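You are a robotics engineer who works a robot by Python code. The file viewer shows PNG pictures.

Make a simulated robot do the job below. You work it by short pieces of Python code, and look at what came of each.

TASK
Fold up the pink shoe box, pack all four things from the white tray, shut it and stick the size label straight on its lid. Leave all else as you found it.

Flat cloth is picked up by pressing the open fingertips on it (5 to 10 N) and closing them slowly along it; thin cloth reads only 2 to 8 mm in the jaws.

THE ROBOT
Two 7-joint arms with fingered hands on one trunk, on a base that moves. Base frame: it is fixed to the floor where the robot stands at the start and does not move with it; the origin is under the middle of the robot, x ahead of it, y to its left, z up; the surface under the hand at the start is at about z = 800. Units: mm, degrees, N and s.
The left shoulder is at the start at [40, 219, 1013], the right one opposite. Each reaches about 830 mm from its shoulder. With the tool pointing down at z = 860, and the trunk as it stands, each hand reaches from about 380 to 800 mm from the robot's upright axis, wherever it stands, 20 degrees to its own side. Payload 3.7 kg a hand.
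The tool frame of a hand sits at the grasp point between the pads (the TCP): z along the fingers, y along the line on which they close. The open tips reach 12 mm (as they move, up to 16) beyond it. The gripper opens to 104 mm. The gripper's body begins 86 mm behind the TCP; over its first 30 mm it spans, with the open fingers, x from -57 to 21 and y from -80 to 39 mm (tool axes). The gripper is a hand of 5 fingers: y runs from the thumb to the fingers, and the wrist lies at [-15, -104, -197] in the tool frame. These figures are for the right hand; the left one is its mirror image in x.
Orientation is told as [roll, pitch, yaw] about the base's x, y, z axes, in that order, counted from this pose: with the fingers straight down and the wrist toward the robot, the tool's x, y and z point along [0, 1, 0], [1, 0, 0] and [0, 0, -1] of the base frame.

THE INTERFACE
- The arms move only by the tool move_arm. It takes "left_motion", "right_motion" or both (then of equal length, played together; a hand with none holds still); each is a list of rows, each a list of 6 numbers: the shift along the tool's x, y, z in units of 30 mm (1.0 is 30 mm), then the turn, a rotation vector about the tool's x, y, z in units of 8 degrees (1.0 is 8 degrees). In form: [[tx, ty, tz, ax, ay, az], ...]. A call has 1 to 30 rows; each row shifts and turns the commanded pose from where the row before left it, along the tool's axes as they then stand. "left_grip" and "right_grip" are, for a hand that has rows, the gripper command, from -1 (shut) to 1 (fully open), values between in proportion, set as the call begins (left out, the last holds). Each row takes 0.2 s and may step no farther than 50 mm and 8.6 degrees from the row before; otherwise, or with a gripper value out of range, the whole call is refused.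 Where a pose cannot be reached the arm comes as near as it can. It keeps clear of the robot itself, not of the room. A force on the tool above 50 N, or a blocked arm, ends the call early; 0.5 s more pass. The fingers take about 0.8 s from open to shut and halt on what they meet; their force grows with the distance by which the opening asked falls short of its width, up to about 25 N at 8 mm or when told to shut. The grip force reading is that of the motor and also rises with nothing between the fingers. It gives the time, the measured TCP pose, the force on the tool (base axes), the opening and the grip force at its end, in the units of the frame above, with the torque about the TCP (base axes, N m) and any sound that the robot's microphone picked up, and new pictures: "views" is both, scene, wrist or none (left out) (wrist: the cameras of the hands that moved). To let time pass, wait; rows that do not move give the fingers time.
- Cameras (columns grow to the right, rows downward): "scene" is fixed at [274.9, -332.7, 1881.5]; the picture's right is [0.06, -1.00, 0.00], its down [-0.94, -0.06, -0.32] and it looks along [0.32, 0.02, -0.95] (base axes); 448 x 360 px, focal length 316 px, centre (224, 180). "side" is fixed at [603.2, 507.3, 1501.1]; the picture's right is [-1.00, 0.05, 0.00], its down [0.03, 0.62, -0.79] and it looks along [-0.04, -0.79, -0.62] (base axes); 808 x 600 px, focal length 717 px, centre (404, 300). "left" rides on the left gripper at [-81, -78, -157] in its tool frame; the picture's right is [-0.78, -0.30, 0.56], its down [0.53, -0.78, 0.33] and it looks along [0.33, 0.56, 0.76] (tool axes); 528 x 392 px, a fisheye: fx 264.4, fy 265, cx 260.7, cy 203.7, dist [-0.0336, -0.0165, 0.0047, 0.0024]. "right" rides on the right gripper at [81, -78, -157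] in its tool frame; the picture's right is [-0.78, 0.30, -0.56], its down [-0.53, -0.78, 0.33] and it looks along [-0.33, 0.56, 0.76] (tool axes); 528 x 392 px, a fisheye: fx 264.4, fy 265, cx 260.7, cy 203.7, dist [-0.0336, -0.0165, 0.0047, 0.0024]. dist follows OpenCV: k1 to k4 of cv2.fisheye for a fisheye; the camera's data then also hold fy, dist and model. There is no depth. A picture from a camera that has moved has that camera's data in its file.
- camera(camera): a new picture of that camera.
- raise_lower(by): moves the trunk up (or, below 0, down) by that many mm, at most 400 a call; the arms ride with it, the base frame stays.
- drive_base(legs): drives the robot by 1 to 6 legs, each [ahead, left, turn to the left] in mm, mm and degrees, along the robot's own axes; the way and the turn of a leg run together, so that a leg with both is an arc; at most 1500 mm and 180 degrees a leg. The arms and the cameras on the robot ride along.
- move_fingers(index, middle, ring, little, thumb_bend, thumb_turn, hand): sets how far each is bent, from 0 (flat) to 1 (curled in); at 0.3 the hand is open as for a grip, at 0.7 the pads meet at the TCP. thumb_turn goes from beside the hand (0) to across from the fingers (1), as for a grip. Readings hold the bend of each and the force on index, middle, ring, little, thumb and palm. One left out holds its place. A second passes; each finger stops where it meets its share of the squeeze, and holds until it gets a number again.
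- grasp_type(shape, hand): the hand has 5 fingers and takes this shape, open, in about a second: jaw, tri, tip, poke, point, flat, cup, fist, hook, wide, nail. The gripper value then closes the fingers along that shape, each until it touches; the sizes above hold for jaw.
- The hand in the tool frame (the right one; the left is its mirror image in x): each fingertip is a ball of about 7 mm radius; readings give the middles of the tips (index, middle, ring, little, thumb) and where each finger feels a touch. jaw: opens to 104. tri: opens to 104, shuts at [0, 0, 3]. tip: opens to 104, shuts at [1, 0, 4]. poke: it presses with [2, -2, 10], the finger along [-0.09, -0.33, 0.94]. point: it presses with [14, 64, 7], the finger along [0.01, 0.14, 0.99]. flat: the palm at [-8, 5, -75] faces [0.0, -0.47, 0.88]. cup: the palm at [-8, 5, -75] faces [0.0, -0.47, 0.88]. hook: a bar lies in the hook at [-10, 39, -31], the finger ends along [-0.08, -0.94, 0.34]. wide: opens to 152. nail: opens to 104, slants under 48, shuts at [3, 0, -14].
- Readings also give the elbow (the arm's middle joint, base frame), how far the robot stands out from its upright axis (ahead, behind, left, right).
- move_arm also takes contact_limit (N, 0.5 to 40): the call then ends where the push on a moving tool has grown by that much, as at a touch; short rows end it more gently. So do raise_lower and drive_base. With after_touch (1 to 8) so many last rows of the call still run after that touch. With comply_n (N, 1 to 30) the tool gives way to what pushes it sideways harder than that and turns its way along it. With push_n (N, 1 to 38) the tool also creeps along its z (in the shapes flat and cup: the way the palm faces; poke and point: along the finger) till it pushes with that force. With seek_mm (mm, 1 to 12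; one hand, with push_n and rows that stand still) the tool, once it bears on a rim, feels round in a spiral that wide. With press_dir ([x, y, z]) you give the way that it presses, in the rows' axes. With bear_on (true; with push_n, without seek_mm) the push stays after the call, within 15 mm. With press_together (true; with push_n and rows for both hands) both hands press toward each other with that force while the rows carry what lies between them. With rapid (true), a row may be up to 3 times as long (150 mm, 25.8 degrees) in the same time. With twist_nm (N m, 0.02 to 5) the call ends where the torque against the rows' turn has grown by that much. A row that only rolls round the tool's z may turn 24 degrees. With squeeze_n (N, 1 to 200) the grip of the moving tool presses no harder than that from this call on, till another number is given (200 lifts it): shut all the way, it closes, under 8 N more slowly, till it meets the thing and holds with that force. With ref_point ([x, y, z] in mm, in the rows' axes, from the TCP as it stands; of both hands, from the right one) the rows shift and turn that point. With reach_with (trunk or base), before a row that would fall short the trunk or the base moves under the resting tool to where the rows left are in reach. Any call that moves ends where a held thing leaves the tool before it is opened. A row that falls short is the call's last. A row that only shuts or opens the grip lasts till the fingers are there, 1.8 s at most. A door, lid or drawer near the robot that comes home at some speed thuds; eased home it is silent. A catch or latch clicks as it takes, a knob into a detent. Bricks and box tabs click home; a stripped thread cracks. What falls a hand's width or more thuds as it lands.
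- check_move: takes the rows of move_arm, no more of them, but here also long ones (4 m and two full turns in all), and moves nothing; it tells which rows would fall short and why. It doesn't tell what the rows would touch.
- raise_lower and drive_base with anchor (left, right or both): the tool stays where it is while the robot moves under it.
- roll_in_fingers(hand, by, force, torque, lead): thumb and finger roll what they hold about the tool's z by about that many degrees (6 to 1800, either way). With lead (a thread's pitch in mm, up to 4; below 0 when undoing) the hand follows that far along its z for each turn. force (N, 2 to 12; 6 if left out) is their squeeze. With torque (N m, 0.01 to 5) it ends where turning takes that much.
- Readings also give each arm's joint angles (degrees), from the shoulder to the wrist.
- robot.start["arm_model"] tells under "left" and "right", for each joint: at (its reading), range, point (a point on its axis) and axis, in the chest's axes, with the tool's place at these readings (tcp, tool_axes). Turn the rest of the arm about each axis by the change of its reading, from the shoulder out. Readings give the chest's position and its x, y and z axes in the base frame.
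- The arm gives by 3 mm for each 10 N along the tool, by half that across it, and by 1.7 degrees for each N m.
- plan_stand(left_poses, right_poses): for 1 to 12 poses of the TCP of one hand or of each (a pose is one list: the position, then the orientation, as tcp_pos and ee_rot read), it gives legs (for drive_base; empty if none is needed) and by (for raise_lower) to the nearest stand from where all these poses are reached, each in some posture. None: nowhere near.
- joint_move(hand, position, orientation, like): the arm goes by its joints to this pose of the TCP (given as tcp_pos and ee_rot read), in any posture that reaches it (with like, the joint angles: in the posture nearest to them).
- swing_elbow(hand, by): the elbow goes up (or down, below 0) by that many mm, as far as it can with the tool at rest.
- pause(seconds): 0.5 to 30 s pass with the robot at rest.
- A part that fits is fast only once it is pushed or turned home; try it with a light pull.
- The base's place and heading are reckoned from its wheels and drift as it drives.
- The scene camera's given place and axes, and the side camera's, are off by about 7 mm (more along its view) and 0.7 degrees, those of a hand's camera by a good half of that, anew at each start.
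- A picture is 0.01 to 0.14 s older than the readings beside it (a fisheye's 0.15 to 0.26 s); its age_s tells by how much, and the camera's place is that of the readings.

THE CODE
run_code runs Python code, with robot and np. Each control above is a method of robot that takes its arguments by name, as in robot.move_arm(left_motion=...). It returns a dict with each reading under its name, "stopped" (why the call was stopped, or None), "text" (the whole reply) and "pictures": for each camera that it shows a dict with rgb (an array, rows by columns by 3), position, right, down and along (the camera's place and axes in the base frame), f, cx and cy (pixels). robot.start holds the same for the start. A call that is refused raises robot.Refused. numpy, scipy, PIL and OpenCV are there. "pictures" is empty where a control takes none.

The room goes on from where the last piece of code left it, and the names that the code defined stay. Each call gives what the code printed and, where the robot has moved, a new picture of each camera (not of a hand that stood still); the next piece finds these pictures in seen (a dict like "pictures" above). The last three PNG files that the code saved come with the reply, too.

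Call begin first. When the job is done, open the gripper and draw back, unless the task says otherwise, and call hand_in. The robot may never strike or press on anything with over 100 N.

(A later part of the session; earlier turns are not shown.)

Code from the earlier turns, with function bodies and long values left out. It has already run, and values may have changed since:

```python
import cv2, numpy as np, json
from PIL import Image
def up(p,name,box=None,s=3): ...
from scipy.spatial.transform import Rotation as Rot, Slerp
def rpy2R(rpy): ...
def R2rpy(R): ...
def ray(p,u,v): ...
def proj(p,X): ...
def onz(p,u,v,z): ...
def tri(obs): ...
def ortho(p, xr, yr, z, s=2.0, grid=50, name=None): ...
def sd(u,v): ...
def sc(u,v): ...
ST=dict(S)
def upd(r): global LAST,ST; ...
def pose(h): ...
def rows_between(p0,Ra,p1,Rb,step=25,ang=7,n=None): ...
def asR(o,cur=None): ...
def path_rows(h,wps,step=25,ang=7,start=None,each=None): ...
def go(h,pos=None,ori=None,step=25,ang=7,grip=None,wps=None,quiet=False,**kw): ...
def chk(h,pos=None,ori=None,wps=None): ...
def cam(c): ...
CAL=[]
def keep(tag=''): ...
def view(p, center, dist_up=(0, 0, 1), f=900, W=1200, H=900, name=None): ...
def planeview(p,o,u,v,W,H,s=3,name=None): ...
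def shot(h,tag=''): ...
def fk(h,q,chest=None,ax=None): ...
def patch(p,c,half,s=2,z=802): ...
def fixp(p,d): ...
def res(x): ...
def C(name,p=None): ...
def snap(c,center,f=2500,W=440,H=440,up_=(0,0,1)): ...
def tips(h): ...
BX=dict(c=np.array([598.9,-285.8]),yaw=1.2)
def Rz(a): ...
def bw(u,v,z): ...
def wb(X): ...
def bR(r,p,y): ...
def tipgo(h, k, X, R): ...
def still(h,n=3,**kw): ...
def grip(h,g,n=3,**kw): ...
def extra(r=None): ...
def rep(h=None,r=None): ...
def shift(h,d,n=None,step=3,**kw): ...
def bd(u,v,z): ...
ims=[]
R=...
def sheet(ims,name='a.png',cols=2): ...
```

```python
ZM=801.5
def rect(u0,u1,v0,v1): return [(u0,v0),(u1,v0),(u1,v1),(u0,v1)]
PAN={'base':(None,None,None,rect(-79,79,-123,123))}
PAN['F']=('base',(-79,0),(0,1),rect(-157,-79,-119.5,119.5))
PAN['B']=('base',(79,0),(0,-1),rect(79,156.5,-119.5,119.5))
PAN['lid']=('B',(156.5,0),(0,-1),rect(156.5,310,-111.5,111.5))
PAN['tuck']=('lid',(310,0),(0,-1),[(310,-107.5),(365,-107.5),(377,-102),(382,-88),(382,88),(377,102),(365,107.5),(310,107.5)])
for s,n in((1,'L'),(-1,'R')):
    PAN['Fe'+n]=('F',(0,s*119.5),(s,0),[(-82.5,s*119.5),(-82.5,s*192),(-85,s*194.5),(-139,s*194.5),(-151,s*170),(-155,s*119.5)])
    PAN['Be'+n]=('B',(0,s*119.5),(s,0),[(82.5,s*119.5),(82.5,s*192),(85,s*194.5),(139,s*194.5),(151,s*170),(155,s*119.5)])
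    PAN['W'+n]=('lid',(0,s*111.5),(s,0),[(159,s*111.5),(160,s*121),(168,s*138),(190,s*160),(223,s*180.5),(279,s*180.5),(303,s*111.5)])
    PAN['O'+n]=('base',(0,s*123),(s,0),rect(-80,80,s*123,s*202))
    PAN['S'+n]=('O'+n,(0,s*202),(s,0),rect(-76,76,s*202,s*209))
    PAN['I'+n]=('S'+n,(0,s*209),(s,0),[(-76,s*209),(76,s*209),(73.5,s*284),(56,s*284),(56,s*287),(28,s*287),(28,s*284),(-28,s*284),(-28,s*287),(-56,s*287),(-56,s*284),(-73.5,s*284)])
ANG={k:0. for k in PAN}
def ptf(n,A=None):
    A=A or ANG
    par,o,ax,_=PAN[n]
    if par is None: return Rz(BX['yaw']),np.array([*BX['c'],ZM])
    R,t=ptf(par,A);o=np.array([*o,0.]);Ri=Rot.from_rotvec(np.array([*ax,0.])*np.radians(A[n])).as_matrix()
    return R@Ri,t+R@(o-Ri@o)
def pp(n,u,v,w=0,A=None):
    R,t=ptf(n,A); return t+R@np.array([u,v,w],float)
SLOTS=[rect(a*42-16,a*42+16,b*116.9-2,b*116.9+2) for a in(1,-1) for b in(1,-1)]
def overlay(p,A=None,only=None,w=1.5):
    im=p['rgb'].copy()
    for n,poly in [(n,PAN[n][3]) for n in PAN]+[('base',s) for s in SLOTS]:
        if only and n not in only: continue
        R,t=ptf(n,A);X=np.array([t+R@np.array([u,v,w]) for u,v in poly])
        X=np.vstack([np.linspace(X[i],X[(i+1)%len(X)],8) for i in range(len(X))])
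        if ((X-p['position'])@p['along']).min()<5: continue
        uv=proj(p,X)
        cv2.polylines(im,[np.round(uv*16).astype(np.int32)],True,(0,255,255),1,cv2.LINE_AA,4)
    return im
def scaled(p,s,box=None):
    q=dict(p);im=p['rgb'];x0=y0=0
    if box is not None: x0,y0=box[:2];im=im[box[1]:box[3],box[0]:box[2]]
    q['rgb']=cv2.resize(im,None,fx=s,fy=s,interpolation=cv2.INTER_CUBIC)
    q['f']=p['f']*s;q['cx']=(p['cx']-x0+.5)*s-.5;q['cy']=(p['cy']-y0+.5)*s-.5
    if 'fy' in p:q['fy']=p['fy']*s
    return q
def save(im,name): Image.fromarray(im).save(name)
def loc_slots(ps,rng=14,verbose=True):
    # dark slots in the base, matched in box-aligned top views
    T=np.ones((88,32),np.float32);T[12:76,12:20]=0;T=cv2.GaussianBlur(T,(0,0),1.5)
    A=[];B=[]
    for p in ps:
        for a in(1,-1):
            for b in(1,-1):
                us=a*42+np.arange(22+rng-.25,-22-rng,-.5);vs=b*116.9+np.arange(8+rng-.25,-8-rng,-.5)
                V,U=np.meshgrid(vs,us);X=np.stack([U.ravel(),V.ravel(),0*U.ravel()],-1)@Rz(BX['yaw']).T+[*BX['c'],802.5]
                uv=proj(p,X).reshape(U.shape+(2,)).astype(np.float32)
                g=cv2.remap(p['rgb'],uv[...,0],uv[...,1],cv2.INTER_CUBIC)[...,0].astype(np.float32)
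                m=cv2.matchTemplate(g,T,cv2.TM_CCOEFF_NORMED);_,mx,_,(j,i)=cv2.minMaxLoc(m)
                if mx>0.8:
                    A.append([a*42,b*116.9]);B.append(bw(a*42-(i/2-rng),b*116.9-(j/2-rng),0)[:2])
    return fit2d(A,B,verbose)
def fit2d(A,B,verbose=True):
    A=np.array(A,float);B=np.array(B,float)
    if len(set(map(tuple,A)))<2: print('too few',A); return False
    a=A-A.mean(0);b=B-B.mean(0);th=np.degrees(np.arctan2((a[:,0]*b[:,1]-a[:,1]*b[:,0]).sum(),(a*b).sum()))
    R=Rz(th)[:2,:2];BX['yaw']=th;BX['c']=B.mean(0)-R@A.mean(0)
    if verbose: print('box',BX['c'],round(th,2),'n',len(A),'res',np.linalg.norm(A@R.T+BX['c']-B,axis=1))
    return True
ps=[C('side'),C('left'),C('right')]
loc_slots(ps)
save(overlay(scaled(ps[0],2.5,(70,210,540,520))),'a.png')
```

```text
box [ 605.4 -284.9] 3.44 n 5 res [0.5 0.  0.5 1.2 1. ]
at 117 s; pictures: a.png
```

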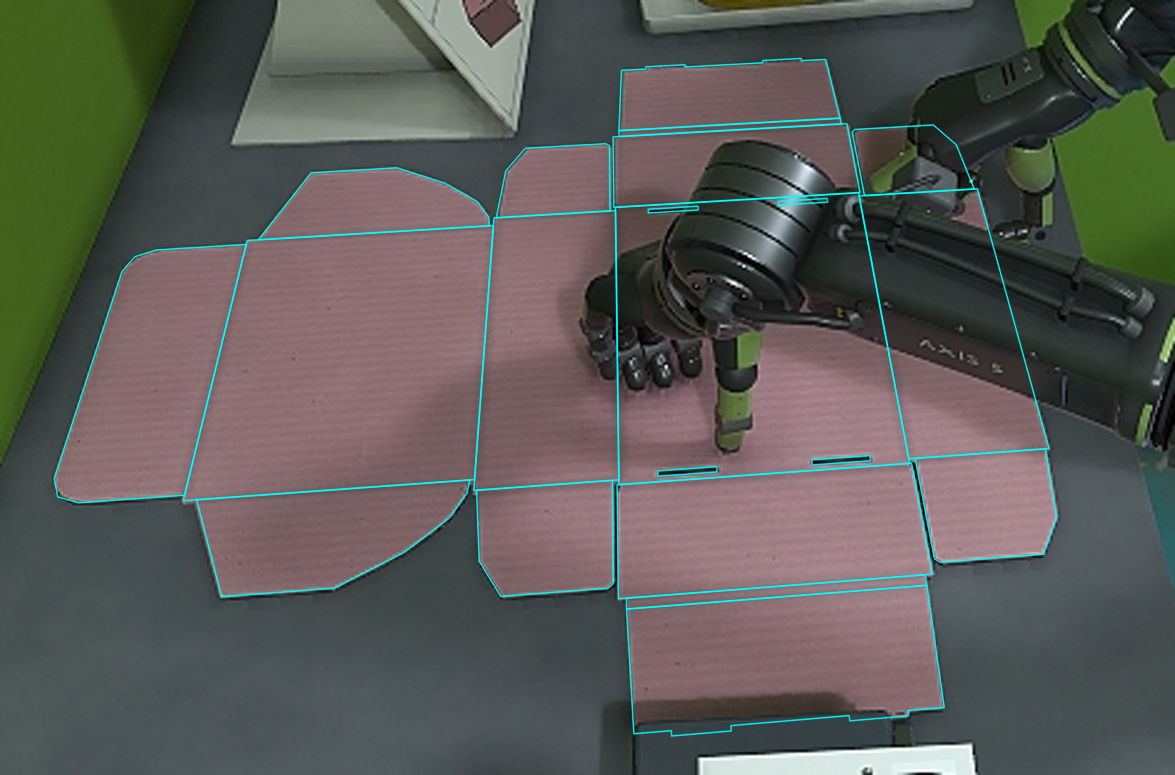

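```python
shift('right',bd(-15,0,20),step=10)
upd(robot.move_fingers(index=0.92,hand='right'))
still('left',5,push_n=18,bear_on=True); rep('left')
R=bR(0,6,0)
go('right',tipgo('right',4,bw(-172,-35,822),R),R)
upd(robot.pause(seconds=3))
print(ST['right_fingertips'],ST['right_bend'])
r=go('right',tipgo('right',4,bw(-172,-35,804),R),R,step=3,contact_limit=2.5)
still('right',5,push_n=4); rep('right'); print(wb(tips('right')[4]))
ims=[]
for i in range(4):
    shift('right',bd(4,0,0),n=3,push_n=4); rep('right'); print(wb(tips('right')[4]))
    ims.append(view(C('right'),tips('right')[4]+bd(10,10,-5),(0,0,1),1200,600,450)['rgb'])
    if ST['right_finger forces'][4]>10: break
sheet(ims)
```

```text
L p [632.8, -212.2, 815.8] r [0.1, 0.0, -63.8] F [-2.0, 0.1, 18.2] op 47.2 ff [3.1, 2.0, 0.0, 0.1, 13.0, 0.1] [[-9.8, 32.0, 12.1], [7.1, 28.6, 11.1], None, None, [-3.8, -36.1, 12.0]] | t 120.8  
R p [464.6, -327.8, 803.7] r [0.1, 6.2, 3.6] F [-0.2, 0.1, 0.3] op 16.1 ff [0.0, 0.0, 0.0, 0.1, 0.0, 0.0]  | t 122.7  
[[3.6, -15.1, -42.9], [-9.2, -3.6, -47.2], [-25.1, -6.8, -54.7], [-36.6, -8.4, -62.1], [0.8, -30.9, -15.8]] [0.92, 0.93, 0.95, 0.96, 0.4, 1.0]
R p [466.4, -330.8, 790.9] r [0.2, 6.3, 3.7] F [0.9, -0.8, 0.4] op 16.6 ff [0.1, 0.0, 0.0, 0.0, 0.1, 0.0]  | t 127.5 STOP stopped in row 7 (right hand): the force on the tool changed by as much as was asked; the  
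R p [465.9, -330.7, 790.6] r [-0.1, 6.2, 3.7] F [0.3, -0.4, 3.0] op 16.0 ff [0.0, 0.0, 0.0, 0.0, 3.4, 0.0] [None, None, None, None, [-0.9, -24.1, -6.7]] | t 129.0  
[-169.3  -36.5  808.1]
R p [469.0, -331.0, 790.2] r [0.0, 6.2, 3.7] F [-1.8, -0.8, 4.3] op 16.5 ff [0.1, 0.1, 0.0, 0.0, 4.1, 0.0] [None, None, None, None, [-1.5, -24.8, -6.9]] | t 130.1  
[-166.7  -36.8  808.3]
R p [473.1, -330.7, 791.5] r [0.0, 6.2, 3.7] F [-2.2, -0.6, 3.5] op 16.5 ff [0.0, 0.0, 0.1, 0.1, 4.1, 0.0] [None, None, None, None, [-2.0, -25.1, -6.9]] | t 131.2  
[-162.5  -36.7  809.6]
R p [476.1, -330.3, 789.9] r [0.0, 6.3, 3.7] F [-4.6, -1.2, 4.4] op 17.3 ff [0.0, 0.0, 0.0, 0.0, 6.5, 0.1] [None, None, None, None, [-1.3, -25.2, -8.2]] | t 132.3  
[-161.   -36.9  808.3]
R p [478.8, -329.1, 792.0] r [0.1, 6.1, 3.6] F [-9.2, -1.1, 6.9] op 18.9 ff [0.0, 0.0, 0.0, 0.0, 11.9, 0.1] [None, None, None, None, [0.5, -28.4, -8.3]] | t 133.3  
[-159.8  -36.   808.5]
at 133 s; pictures: scene, right, side, a.png
```

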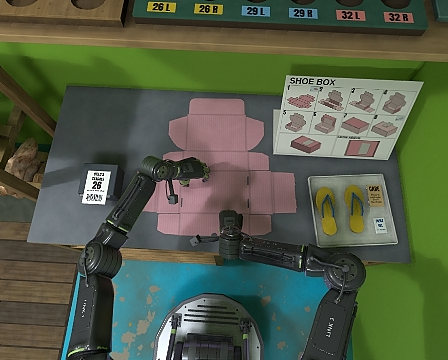

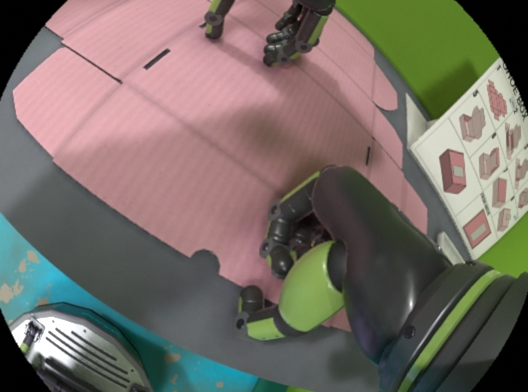

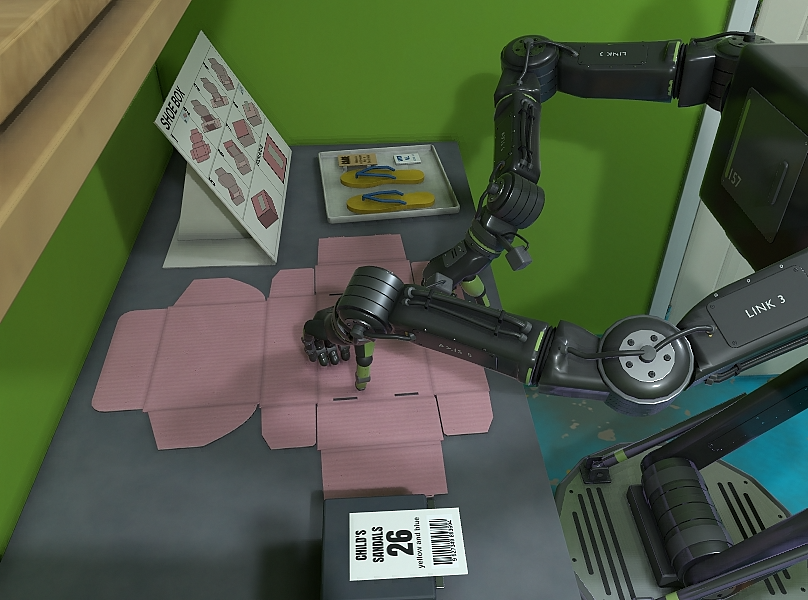

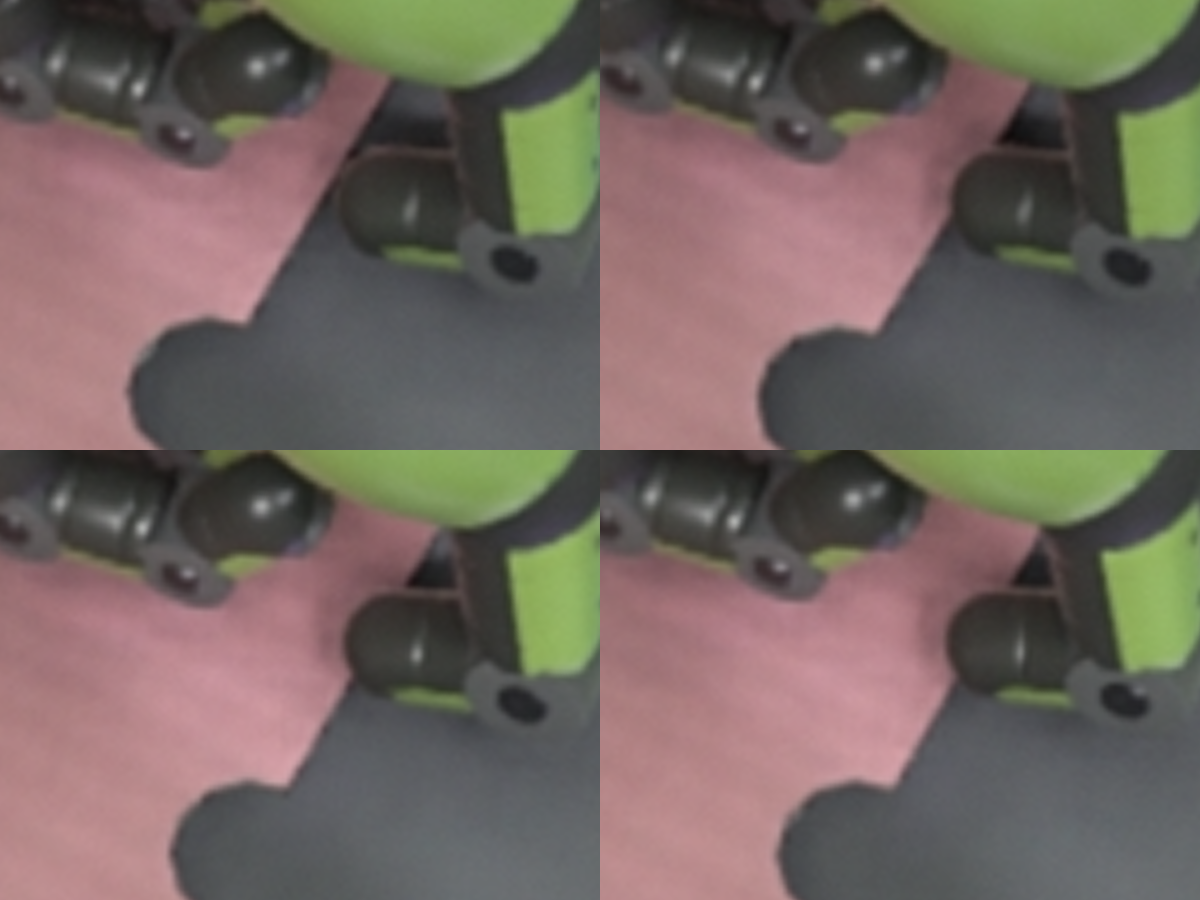

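```python
ims=[]
for d in [(0,0,4),(0.5,0,5),(1.5,0,6),(2.5,0,7)]:
    shift('right',bd(*d),n=3); rep('right'); print(wb(tips('right')[4]))
    ims.append(view(C('right'),tips('right')[4]+bd(10,10,-5),(0,0,1),1200,600,450)['rgb'])
sheet(ims)
```

```text
R p [479.2, -330.4, 792.5] r [0.1, 6.3, 3.8] F [-6.0, -0.5, 1.3] op 19.0 ff [0.1, 0.0, 0.0, 0.0, 7.1, 0.0] [None, None, None, None, [-0.4, -27.4, -7.4]] | t 134.2  
[-159.4  -37.5  809.1]
R p [480.0, -329.9, 796.4] r [0.0, 6.3, 3.7] F [-5.2, -0.8, -0.5] op 18.8 ff [0.1, 0.1, 0.0, 0.0, 5.0, 0.1] [None, None, None, None, [-2.7, -27.4, -6.0]] | t 135.3  
[-157.9  -36.4  813.2]
R p [481.5, -329.9, 801.3] r [0.0, 6.2, 3.7] F [-5.8, -1.2, -1.4] op 19.5 ff [0.1, 0.0, 0.0, 0.1, 5.9, 0.0] [None, None, None, None, [-2.6, -27.2, -5.4]] | t 136.2  
[-156.5  -36.5  818. ]
R p [486.8, -328.9, 811.5] r [0.0, 6.1, 3.6] F [-0.6, -0.8, 0.1] op 17.0 ff [0.0, 0.0, 0.1, 0.0, 0.1, 0.0]  | t 137.2  
[-149.1  -35.   829.5]
at 137 s; pictures: scene, right, side, a.png
```

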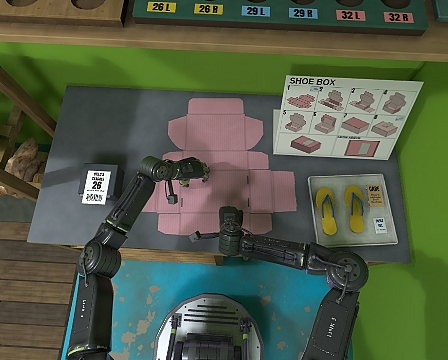

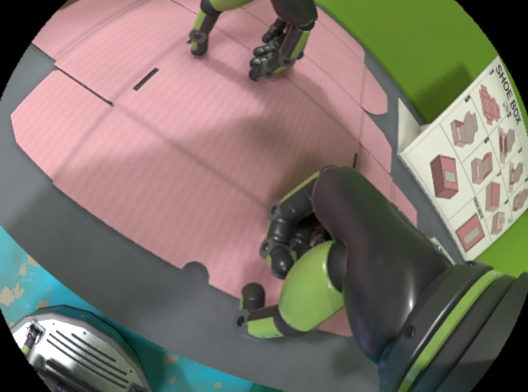

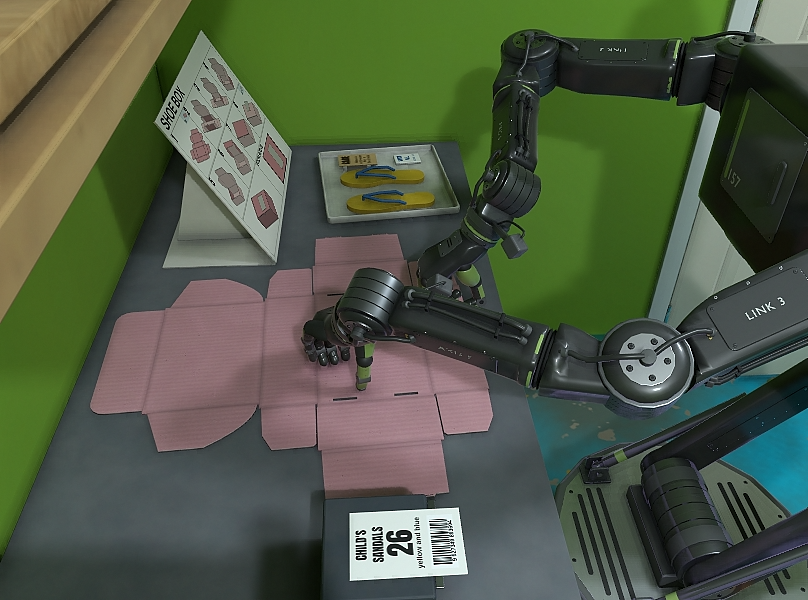

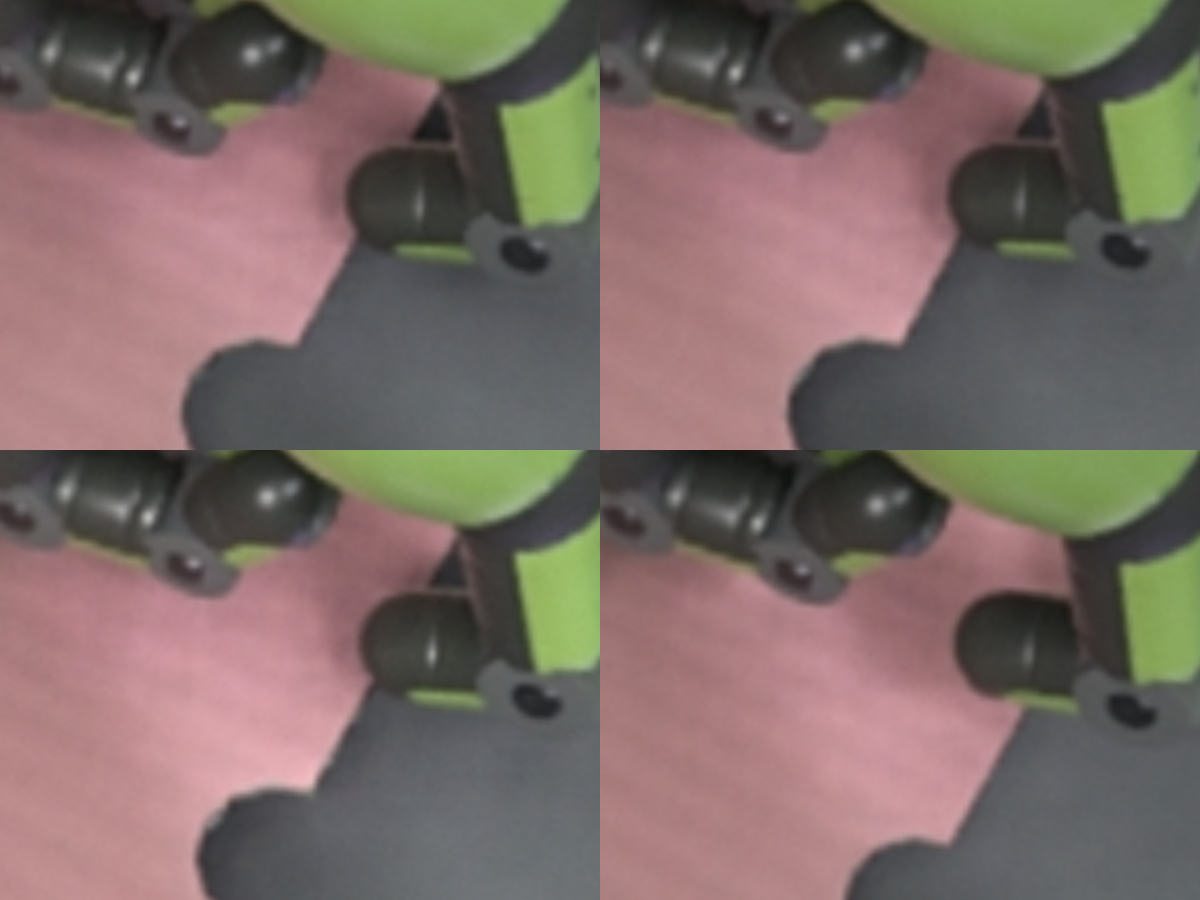

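```python
ps=[C('side'),C('left'),C('right')]
loc_slots(ps)
save(overlay(scaled(ps[2],3,(0,50,330,392))),'a.png')
save(overlay(scaled(ps[1],3,(250,0,528,392))),'b.png')
```

```text
box [ 607.  -285.2] 4.13 n 5 res [0.6 0.2 0.1 0.2 0.9]
at 137 s; pictures: a.png, b.png
```

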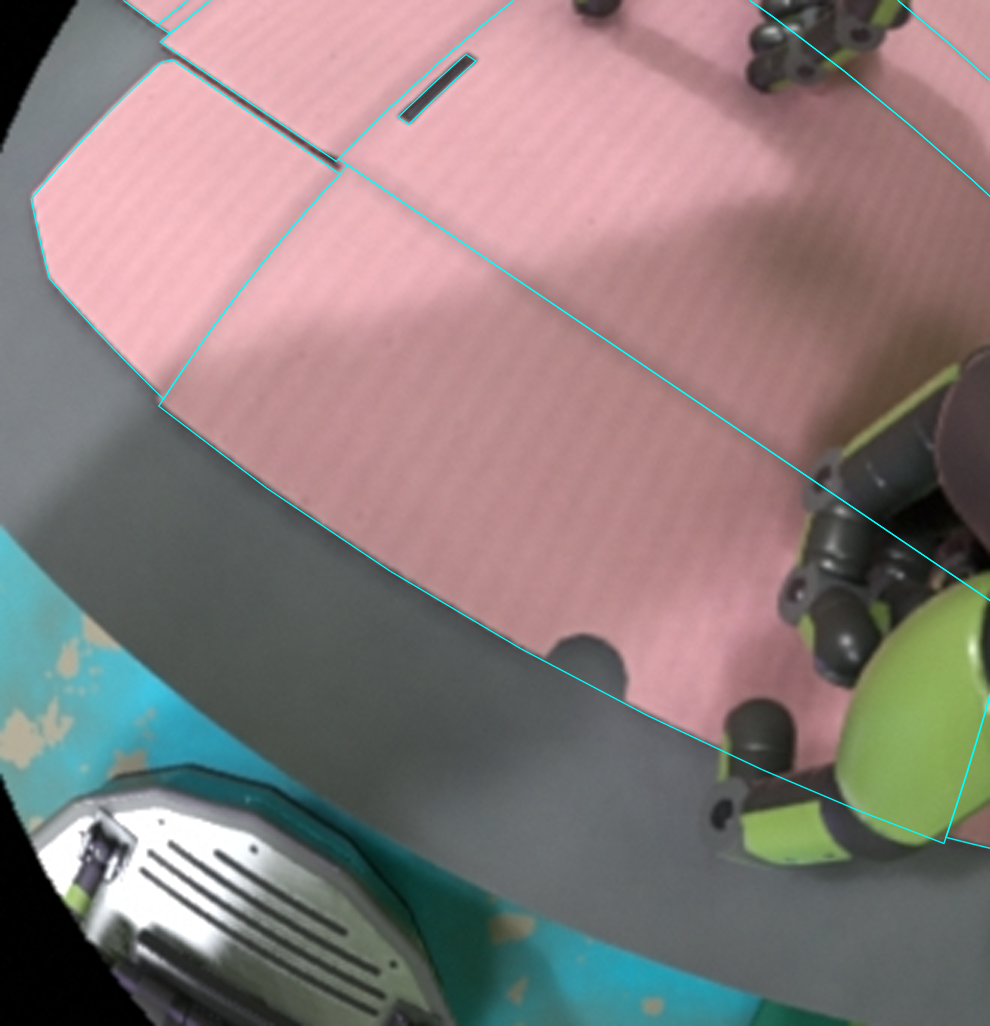

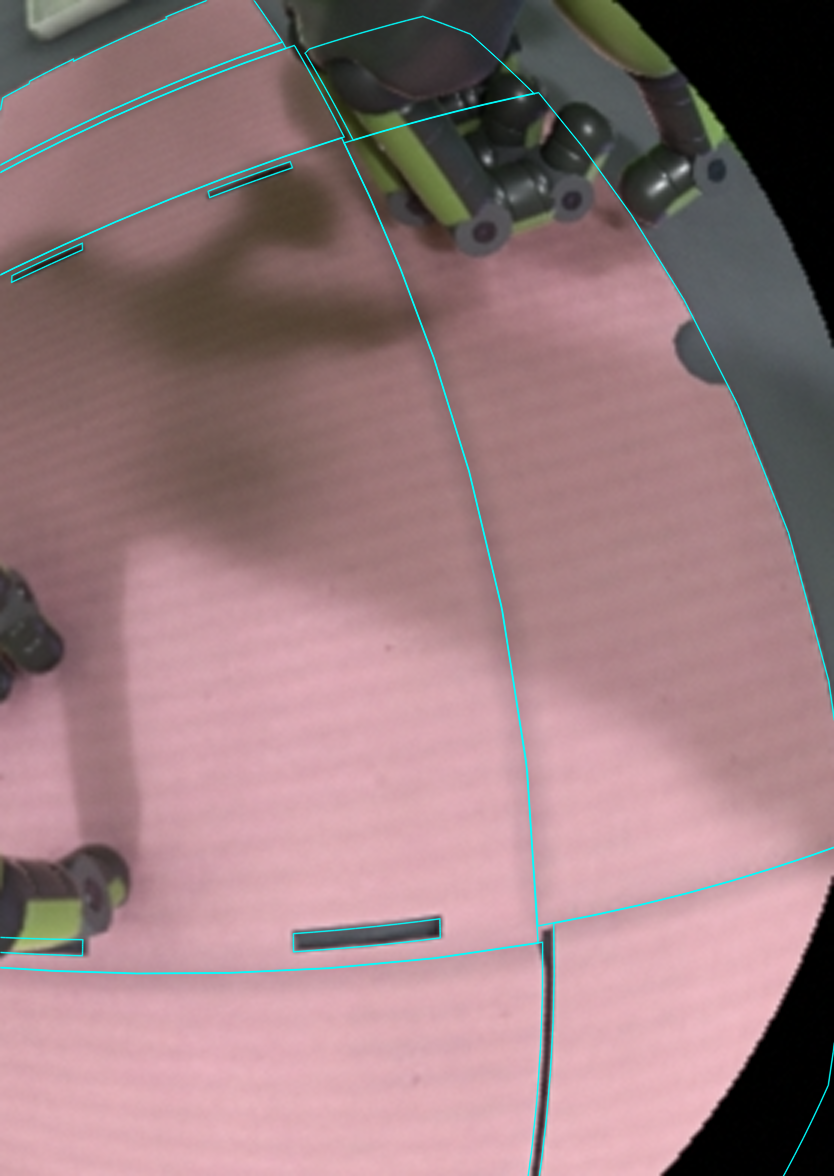

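```python
R=bR(0,0,0)
go('right',wps=[([470,-400,900],R),([470,-480,930],R)])
pr=C('right')
ortho(C('right',CAL[10][2]),(350,450),(-420,-150),800,4,grid=10,name='a.png')
def drag(h,c_new,yaw_new,push=12,step=8):
    p,R=pose(h); d=Rz(yaw_new-BX['yaw'])
    p1=np.array([*c_new,0])+d@(p-np.array([*BX['c'],0])); 
    r=go(h,p1,d@R,step=step,ang=2,push_n=push,bear_on=True)
    BX['c']=np.array(c_new,float);BX['yaw']=yaw_new
drag('left',(512,-288),0)
ps=[C('side'),C('left'),C('right')]
loc_slots(ps)
```

```text
R p [467.7, -479.4, 927.8] r [0.2, 0.0, 3.9] F [0.0, -0.2, -0.5] op 17.0 ff [0.0, 0.1, 0.1, 0.0, 0.1, 0.0]  | t 139.8  
L p [546.0, -216.0, 815.0] r [0.2, -0.1, -67.7] F [4.9, -0.2, 11.4] op 47.6 ff [2.7, 1.3, 0.0, 0.1, 7.7, 0.0] [[-9.1, 31.7, 12.3], [6.8, 28.8, 12.1], None, None, [-5.1, -35.4, 12.1]] | t 142.7  
too few [[ 42.  116.9]]
at 143 s; pictures: scene, right, left, side, a.png
```

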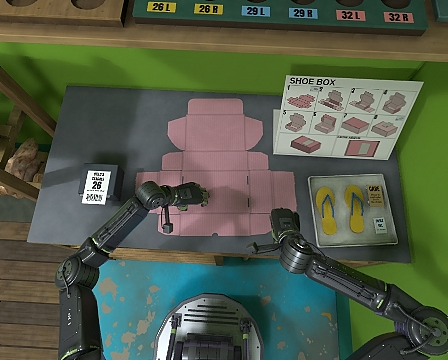

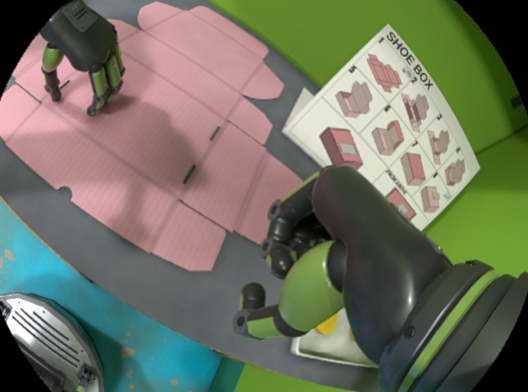

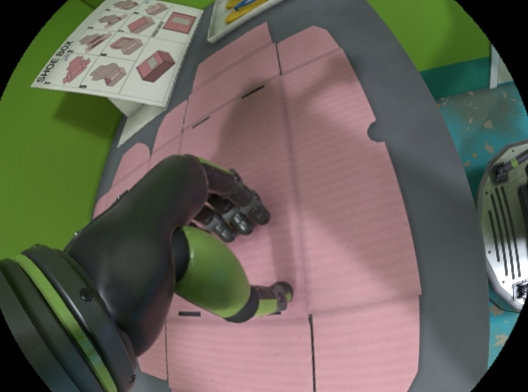

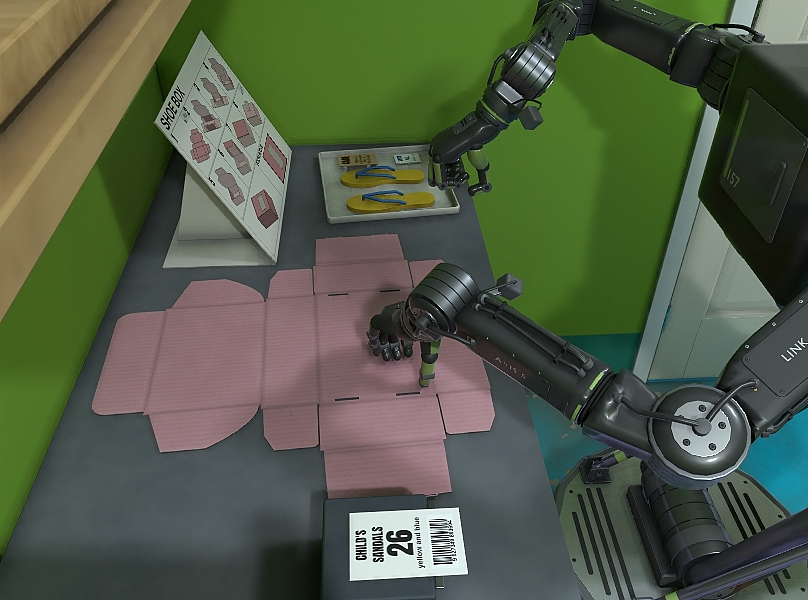

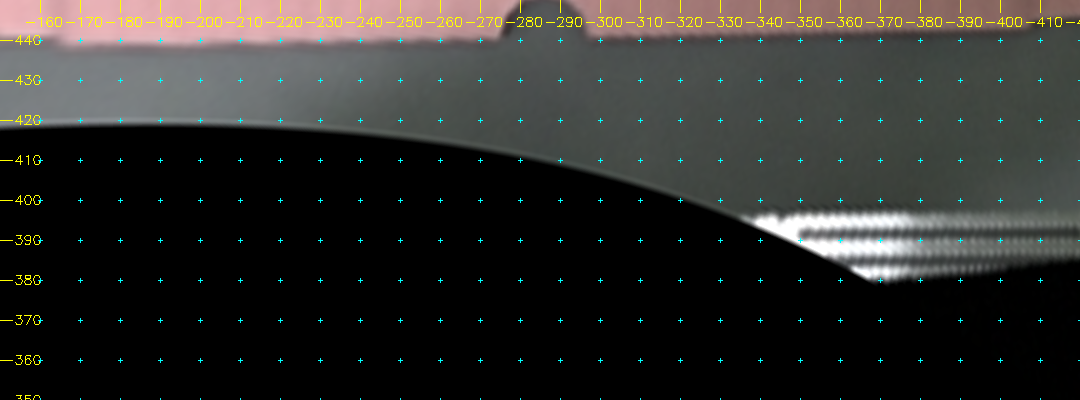

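```python
BX['c']=np.array([604.,-286.]);BX['yaw']=4.
ps=[C('side'),C('left'),C('right')]
loc_slots(ps)
p,R=pose('left')
go('left',p+[0,0,70],R)
upd(robot.grasp_type(shape='flat',hand='left')); print(ST['left_fingertips'],ST['left_bend'])
RL=rpy2R([0,8,-30])
go('left',tipgo('left',1,bw(45,0,840),RL),RL)
print(wb(tips('left')))
ortho(ps[2],(350,470),(-520,-200),800,4,grid=10,name='a.png');
```

```text
box [ 605.1 -285.1] 4.4 n 9 res [0.5 0.8 0.4 0.7 1.8 1.9 1.9 2.7 1.5]
L p [542.2, -216.7, 876.5] r [0.2, -0.1, -67.7] F [0.9, -0.3, 0.3] op 47.5 ff [0.0, 0.1, 0.0, 0.0, 0.0, 0.0]  | t 143.8  
[[-10.9, 93.3, -21.8], [11.3, 103.9, -16.7], [31.6, 94.0, -20.1], [53.3, 69.9, -31.3], [-46.8, 53.9, -45.8]] [0.03, 0.02, 0.04, 0.09, 0.33, 0.12]
L p [552.8, -237.5, 837.9] r [0.0, 8.1, -30.4] F [-1.1, 0.7, 0.2] op 0.0 ff [0.1, 0.0, 0.0, 0.1, 0.0, 0.0]  | t 147.0  
[[ 24.8 -14.6 848.1]
 [ 46.6  -1.  842.7]
 [ 52.6  21.4 847.7]
 [ 48.1  51.4 864.2]
 [-20.9 -17.1 876.6]]
at 147 s; pictures: scene, left, side, a.png
```

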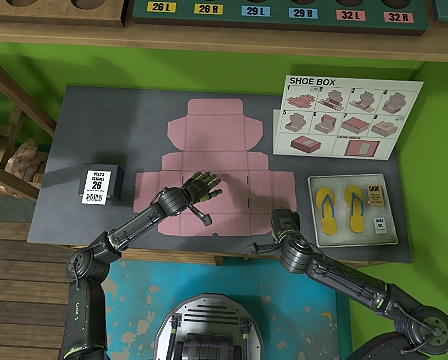

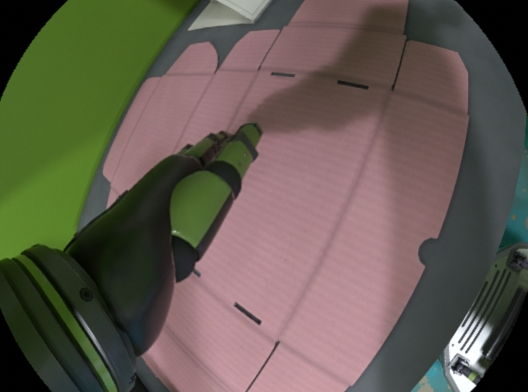

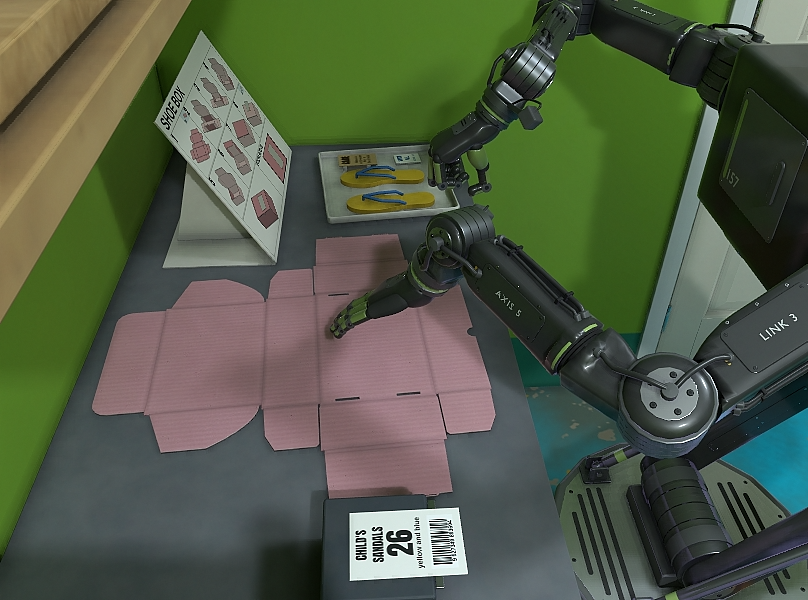

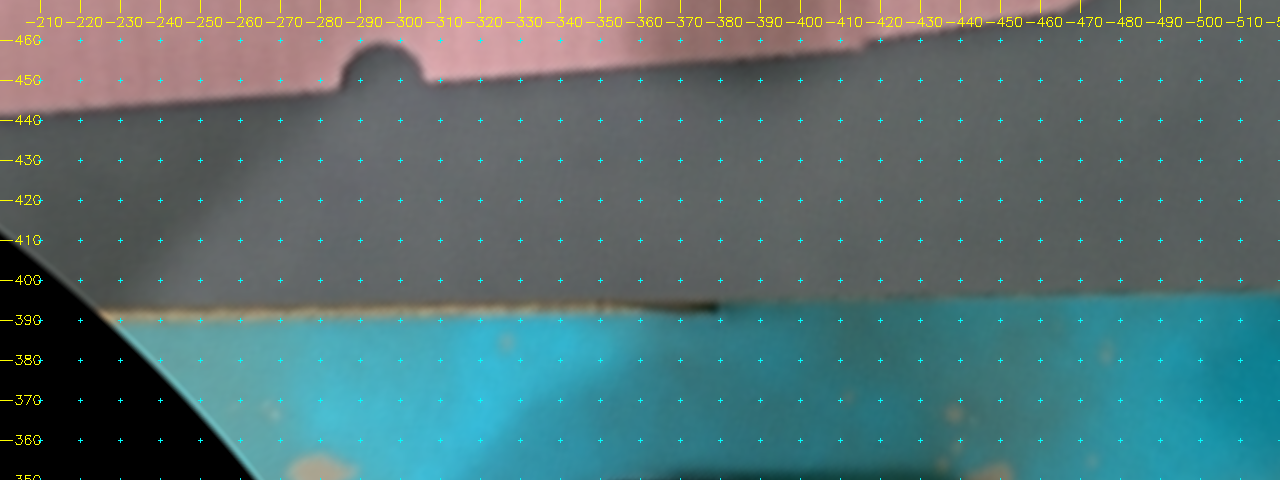

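```python
def down(h): return [float(x) for x in pose(h)[1].T@np.array([0,0,-1.])]
r=go('left',tipgo('left',1,bw(45,0,800),RL),RL,step=3,contact_limit=3)
still('left',6,push_n=6,press_dir=down('left'),bear_on=True);rep('left');print(wb(tips('left')))
def drag(h,c_new,yaw_new,push=12,step=8):
    p,R=pose(h); d=Rz(yaw_new-BX['yaw'])
    p1=np.array([*c_new,0])+d@(p-np.array([*BX['c'],0])); 
    r=go(h,p1,d@R,step=step,ang=2,push_n=push,press_dir=down(h),bear_on=True)
    BX['c']=np.array(c_new,float);BX['yaw']=yaw_new
drag('left',(592,-286),3.5,push=6,step=4)
ps=[C('side'),C('left'),C('right')]
loc_slots(ps,rng=18)
```

```text
L p [551.6, -238.9, 802.0] r [0.1, 7.3, -30.0] F [1.1, -0.4, 1.5] op 0.0 ff [0.1, 2.3, 0.1, 0.0, 0.0, 0.0] [None, [10.8, 107.7, -15.3], None, None, None] | t 150.6 STOP stopped in row 15 (left hand): the force on the tool changed by as much as was asked; the  
L p [552.7, -239.7, 799.8] r [0.1, 7.0, -29.9] F [-1.3, 1.0, 6.0] op 0.0 ff [0.0, 6.0, 0.0, 0.1, 0.0, 0.0] [None, [10.6, 108.1, -17.1], None, None, None] | t 152.2  
[[ 24.9 -16.1 811.9]
 [ 46.3  -4.  807.8]
 [ 52.4  20.1 811.6]
 [ 47.3  50.3 827.7]
 [-21.2 -18.7 839.6]]
L p [541.7, -238.0, 799.2] r [0.2, 6.9, -30.6] F [2.1, 0.6, 5.7] op 0.0 ff [0.1, 6.2, 0.0, 0.0, 0.0, 0.1] [None, [11.9, 108.1, -16.0], None, None, None] | t 153.6  
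box [ 601.1 -285.3] 4.7 n 9 res [0.6 0.4 0.9 0.2 0.9 1.8 0.9 2.3 2.8]
at 154 s; pictures: scene, left, side
```

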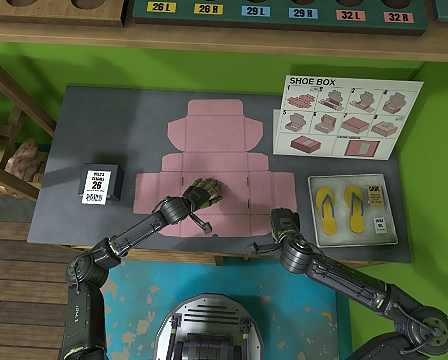

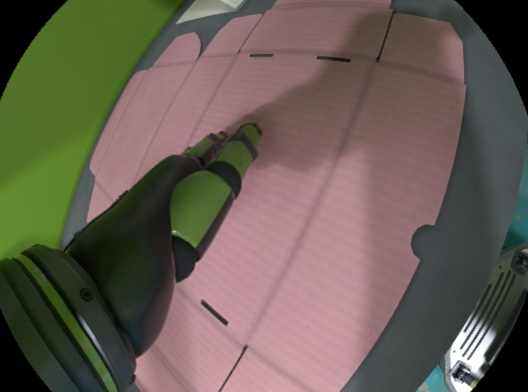

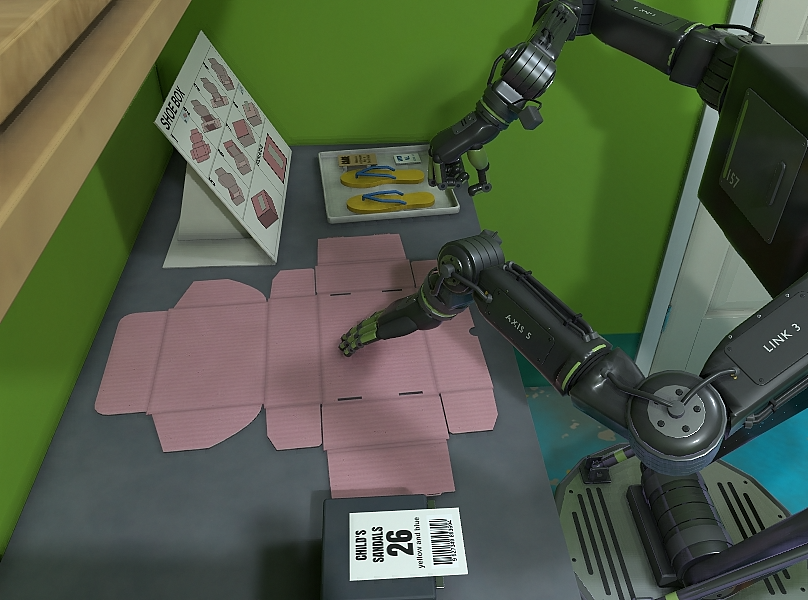

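```python
loc_slots([C('side')],rng=18)
c0=BX['c'].copy()
drag('left',c0+[-25,0],BX['yaw'],push=10,step=4)
BX['c']=c0+[-12,0]
loc_slots([C('side')],rng=22); print(ST['left_fingertips'])
```

```text
box [ 601.4 -285.5] 4.59 n 4 res [0.2 0.3 0.3 0.2]
L p [518.1, -239.1, 797.5] r [0.2, 6.0, -30.5] F [4.4, 0.8, 9.7] op 0.0 ff [0.0, 8.9, 0.0, 0.1, 0.1, 0.0] [None, [11.2, 107.5, -16.6], None, None, None] | t 155.4  
box [ 594.7 -285.3] 4.65 n 4 res [0.4 0.5 0.3 0.6]
[[-12.4, 95.5, -23.9], [11.8, 107.3, -22.2], [33.0, 97.8, -23.8], [55.1, 74.8, -37.2], [-40.5, 55.7, -47.0]]
at 155 s; pictures: scene, left, side
```

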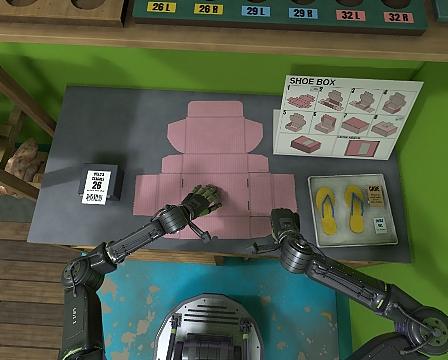

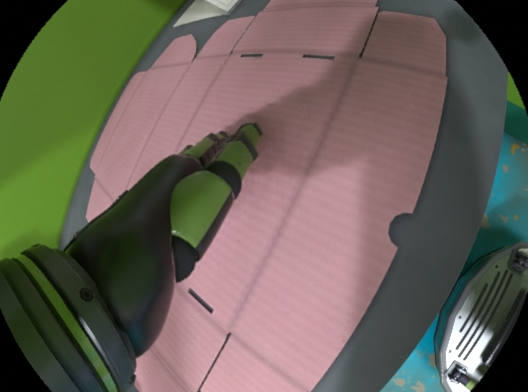

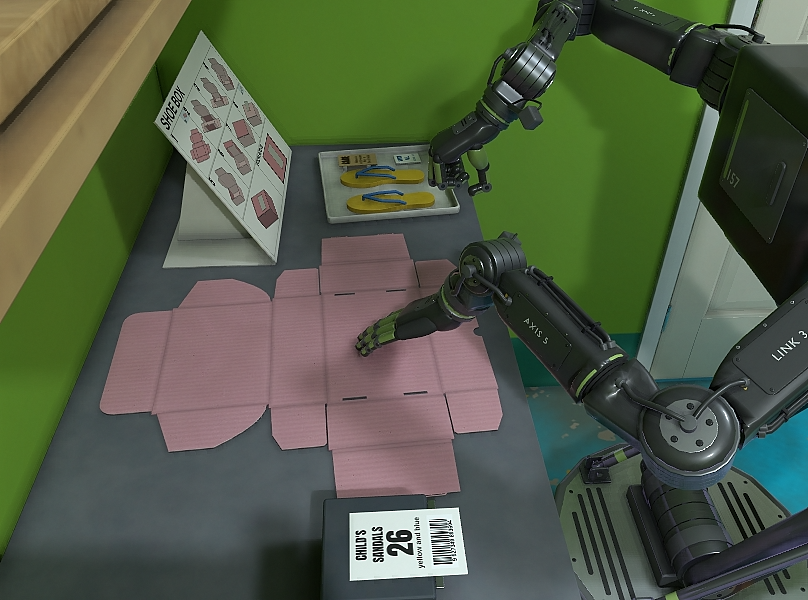

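```python
p,R=pose('left'); go('left',p+[0,0,80],R)
upd(robot.grasp_type(shape='point',hand='left')); upd(robot.grasp_type(shape='point',hand='right'))
upd(robot.pause(seconds=1))
print(ST['left_fingertips'],ST['right_fingertips'])
def go2(wl,wr,step=25,ang=7,n=None,quiet=False,**kw):
    # wl, wr: lists of (pos,ori) of equal length, played together
    pl,Rl=pose('left');pr,Rr=pose('right');L=[];Rr_=[]
    for a,b in zip(wl,wr):
        ql,Ql=(np.array(a[0],float) if a[0] is not None else pl),asR(a[1],Rl); qr,Qr=(np.array(b[0],float) if b[0] is not None else pr),asR(b[1],Rr)
        m=n or max(len(rows_between(pl,Rl,ql,Ql,step,ang)),len(rows_between(pr,Rr,qr,Qr,step,ang)))
        L+=rows_between(pl,Rl,ql,Ql,n=m);Rr_+=rows_between(pr,Rr,qr,Qr,n=m);pl,Rl,pr,Rr=ql,Ql,qr,Qr
    for i in range(0,len(L),30):
        r=upd(robot.move_arm(left_motion=L[i:i+30],right_motion=Rr_[i:i+30],**kw))
        if r['stopped']: break
    if not quiet or r['stopped']: rep()
    return r
RP=rpy2R([0,-15,0])
go2([(tipgo('left',0,bw(95,235,900),RP),RP),(tipgo('left',0,bw(95,235,825),RP),RP)],[(tipgo('right',0,bw(95,-235,900),RP),RP),(tipgo('right',0,bw(95,-235,825),RP),RP)])
for h,s in(('left',1),('right',-1)):
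    go(h,tipgo(h,0,bw(95,s*235,803),RP),RP,step=3,contact_limit=2); print(wb(tips(h)[0]))
```

```text
L p [516.1, -239.4, 870.6] r [0.0, 8.1, -30.8] F [-0.6, -0.4, 1.2] op 0.0 ff [0.0, 0.0, 0.1, 0.0, 0.1, 0.0]  | t 156.6  
[[-13.0, 61.1, 0.0], [8.9, -7.4, -58.7], [24.9, -9.6, -62.2], [36.4, -10.0, -67.2], [-17.8, 31.1, -27.6]] [[13.3, 62.1, -0.4], [-9.9, -6.9, -56.6], [-25.4, -10.5, -62.3], [-36.2, -9.9, -67.7], [16.6, 31.3, -26.7]]
L p [610.1, -30.0, 812.1] r [-0.3, -15.0, 0.1] F [0.5, 0.1, 1.3] op 95.9 ff [0.0, 0.1, 0.0, 0.0, 0.0, 0.0]  | R p [647.3, -526.7, 809.8] r [0.0, -14.9, -0.3] F [0.7, -0.5, -0.8] op 96.1 ff [0.0, 0.1, 0.0, 0.1, 0.0, 0.0]  | t 163.7  
L p [613.0, -30.1, 788.3] r [0.2, -15.0, 0.0] F [-0.1, 0.6, 0.2] op 0.0 ff [1.2, 0.0, 0.1, 0.0, 0.1, 0.0] [[-13.8, 61.9, 4.7], None, None, None, None] | t 166.2 STOP stopped in row 9 (left hand): the force on the tool changed by as much as was asked; the c 
[ 98.3 234.  803.9]
R p [650.3, -524.2, 789.5] r [0.2, -15.1, 0.1] F [-0.1, -0.5, 0.6] op 96.1 ff [1.3, 0.0, 0.0, 0.0, 0.0, 0.0] [[13.7, 61.8, 4.6], None, None, None, None] | t 168.4  
[  98.  -233.9  806.2]
at 168 s; pictures: scene, right, left, side
```

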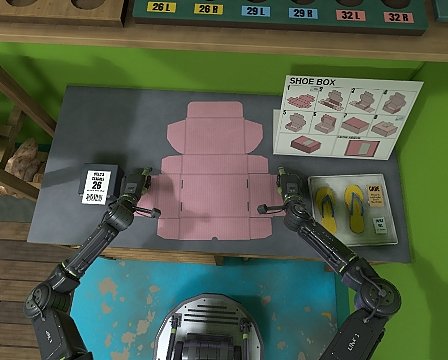

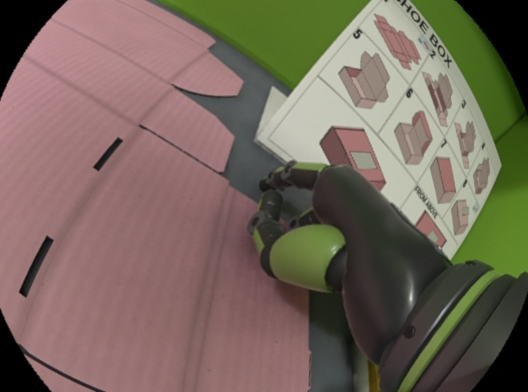

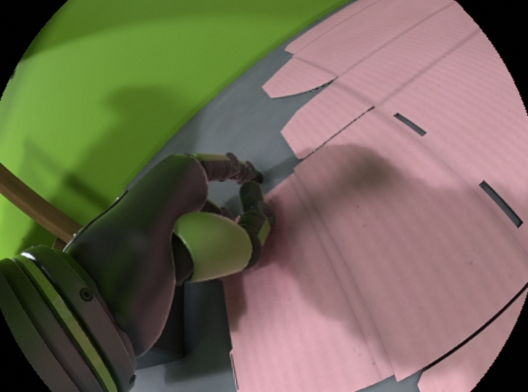

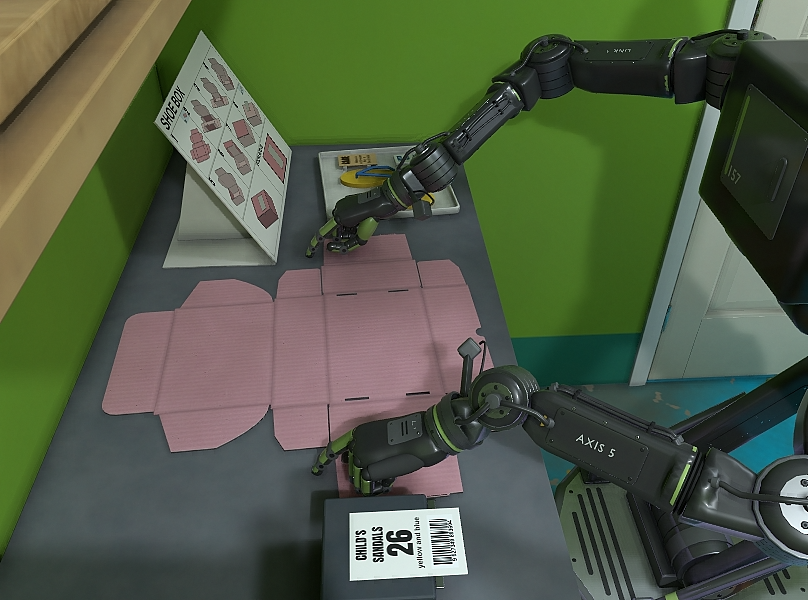

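```python
tl=tips('left')[0];tr=tips('right')[0];pl=pose('left')[0];pr=pose('right')[0]
al=bw(83,228,0)-tl;ar=bw(83,-232,0)-tr;al[2]=ar[2]=0
BX['c']=np.array([513.,-288.]);BX['yaw']=0.9
dl=bw(80,228,0)-tl;dr=bw(80,-232,0)-tr;dl[2]=dr[2]=0
go2([(pl+al,None),(pl+dl,None)],[(pr+ar,None),(pr+dr,None)],step=5)
loc_slots([C('side'),C('left'),C('right')],rng=22)
```

```text
L p [528.6, -43.8, 790.9] r [0.2, -14.9, 0.0] F [0.6, -0.1, -0.4] op 96.1 ff [0.7, 0.1, 0.0, 0.0, 0.0, 0.1] [[-14.4, 59.0, 4.6], None, None, None, None] | R p [534.1, -532.4, 788.8] r [0.2, -15.4, 0.0] F [0.9, -0.1, 3.1] op 0.0 ff [3.4, 0.0, 0.1, 0.1, 0.0, 0.0] [[14.3, 61.1, 4.5], None, None, None, None] | t 173.9  
box [ 509.3 -285.6] 1.03 n 8 res [1.  0.6 0.8 0.6 0.7 0.8 0.4 1.1]
at 174 s; pictures: scene, right, left, side
```

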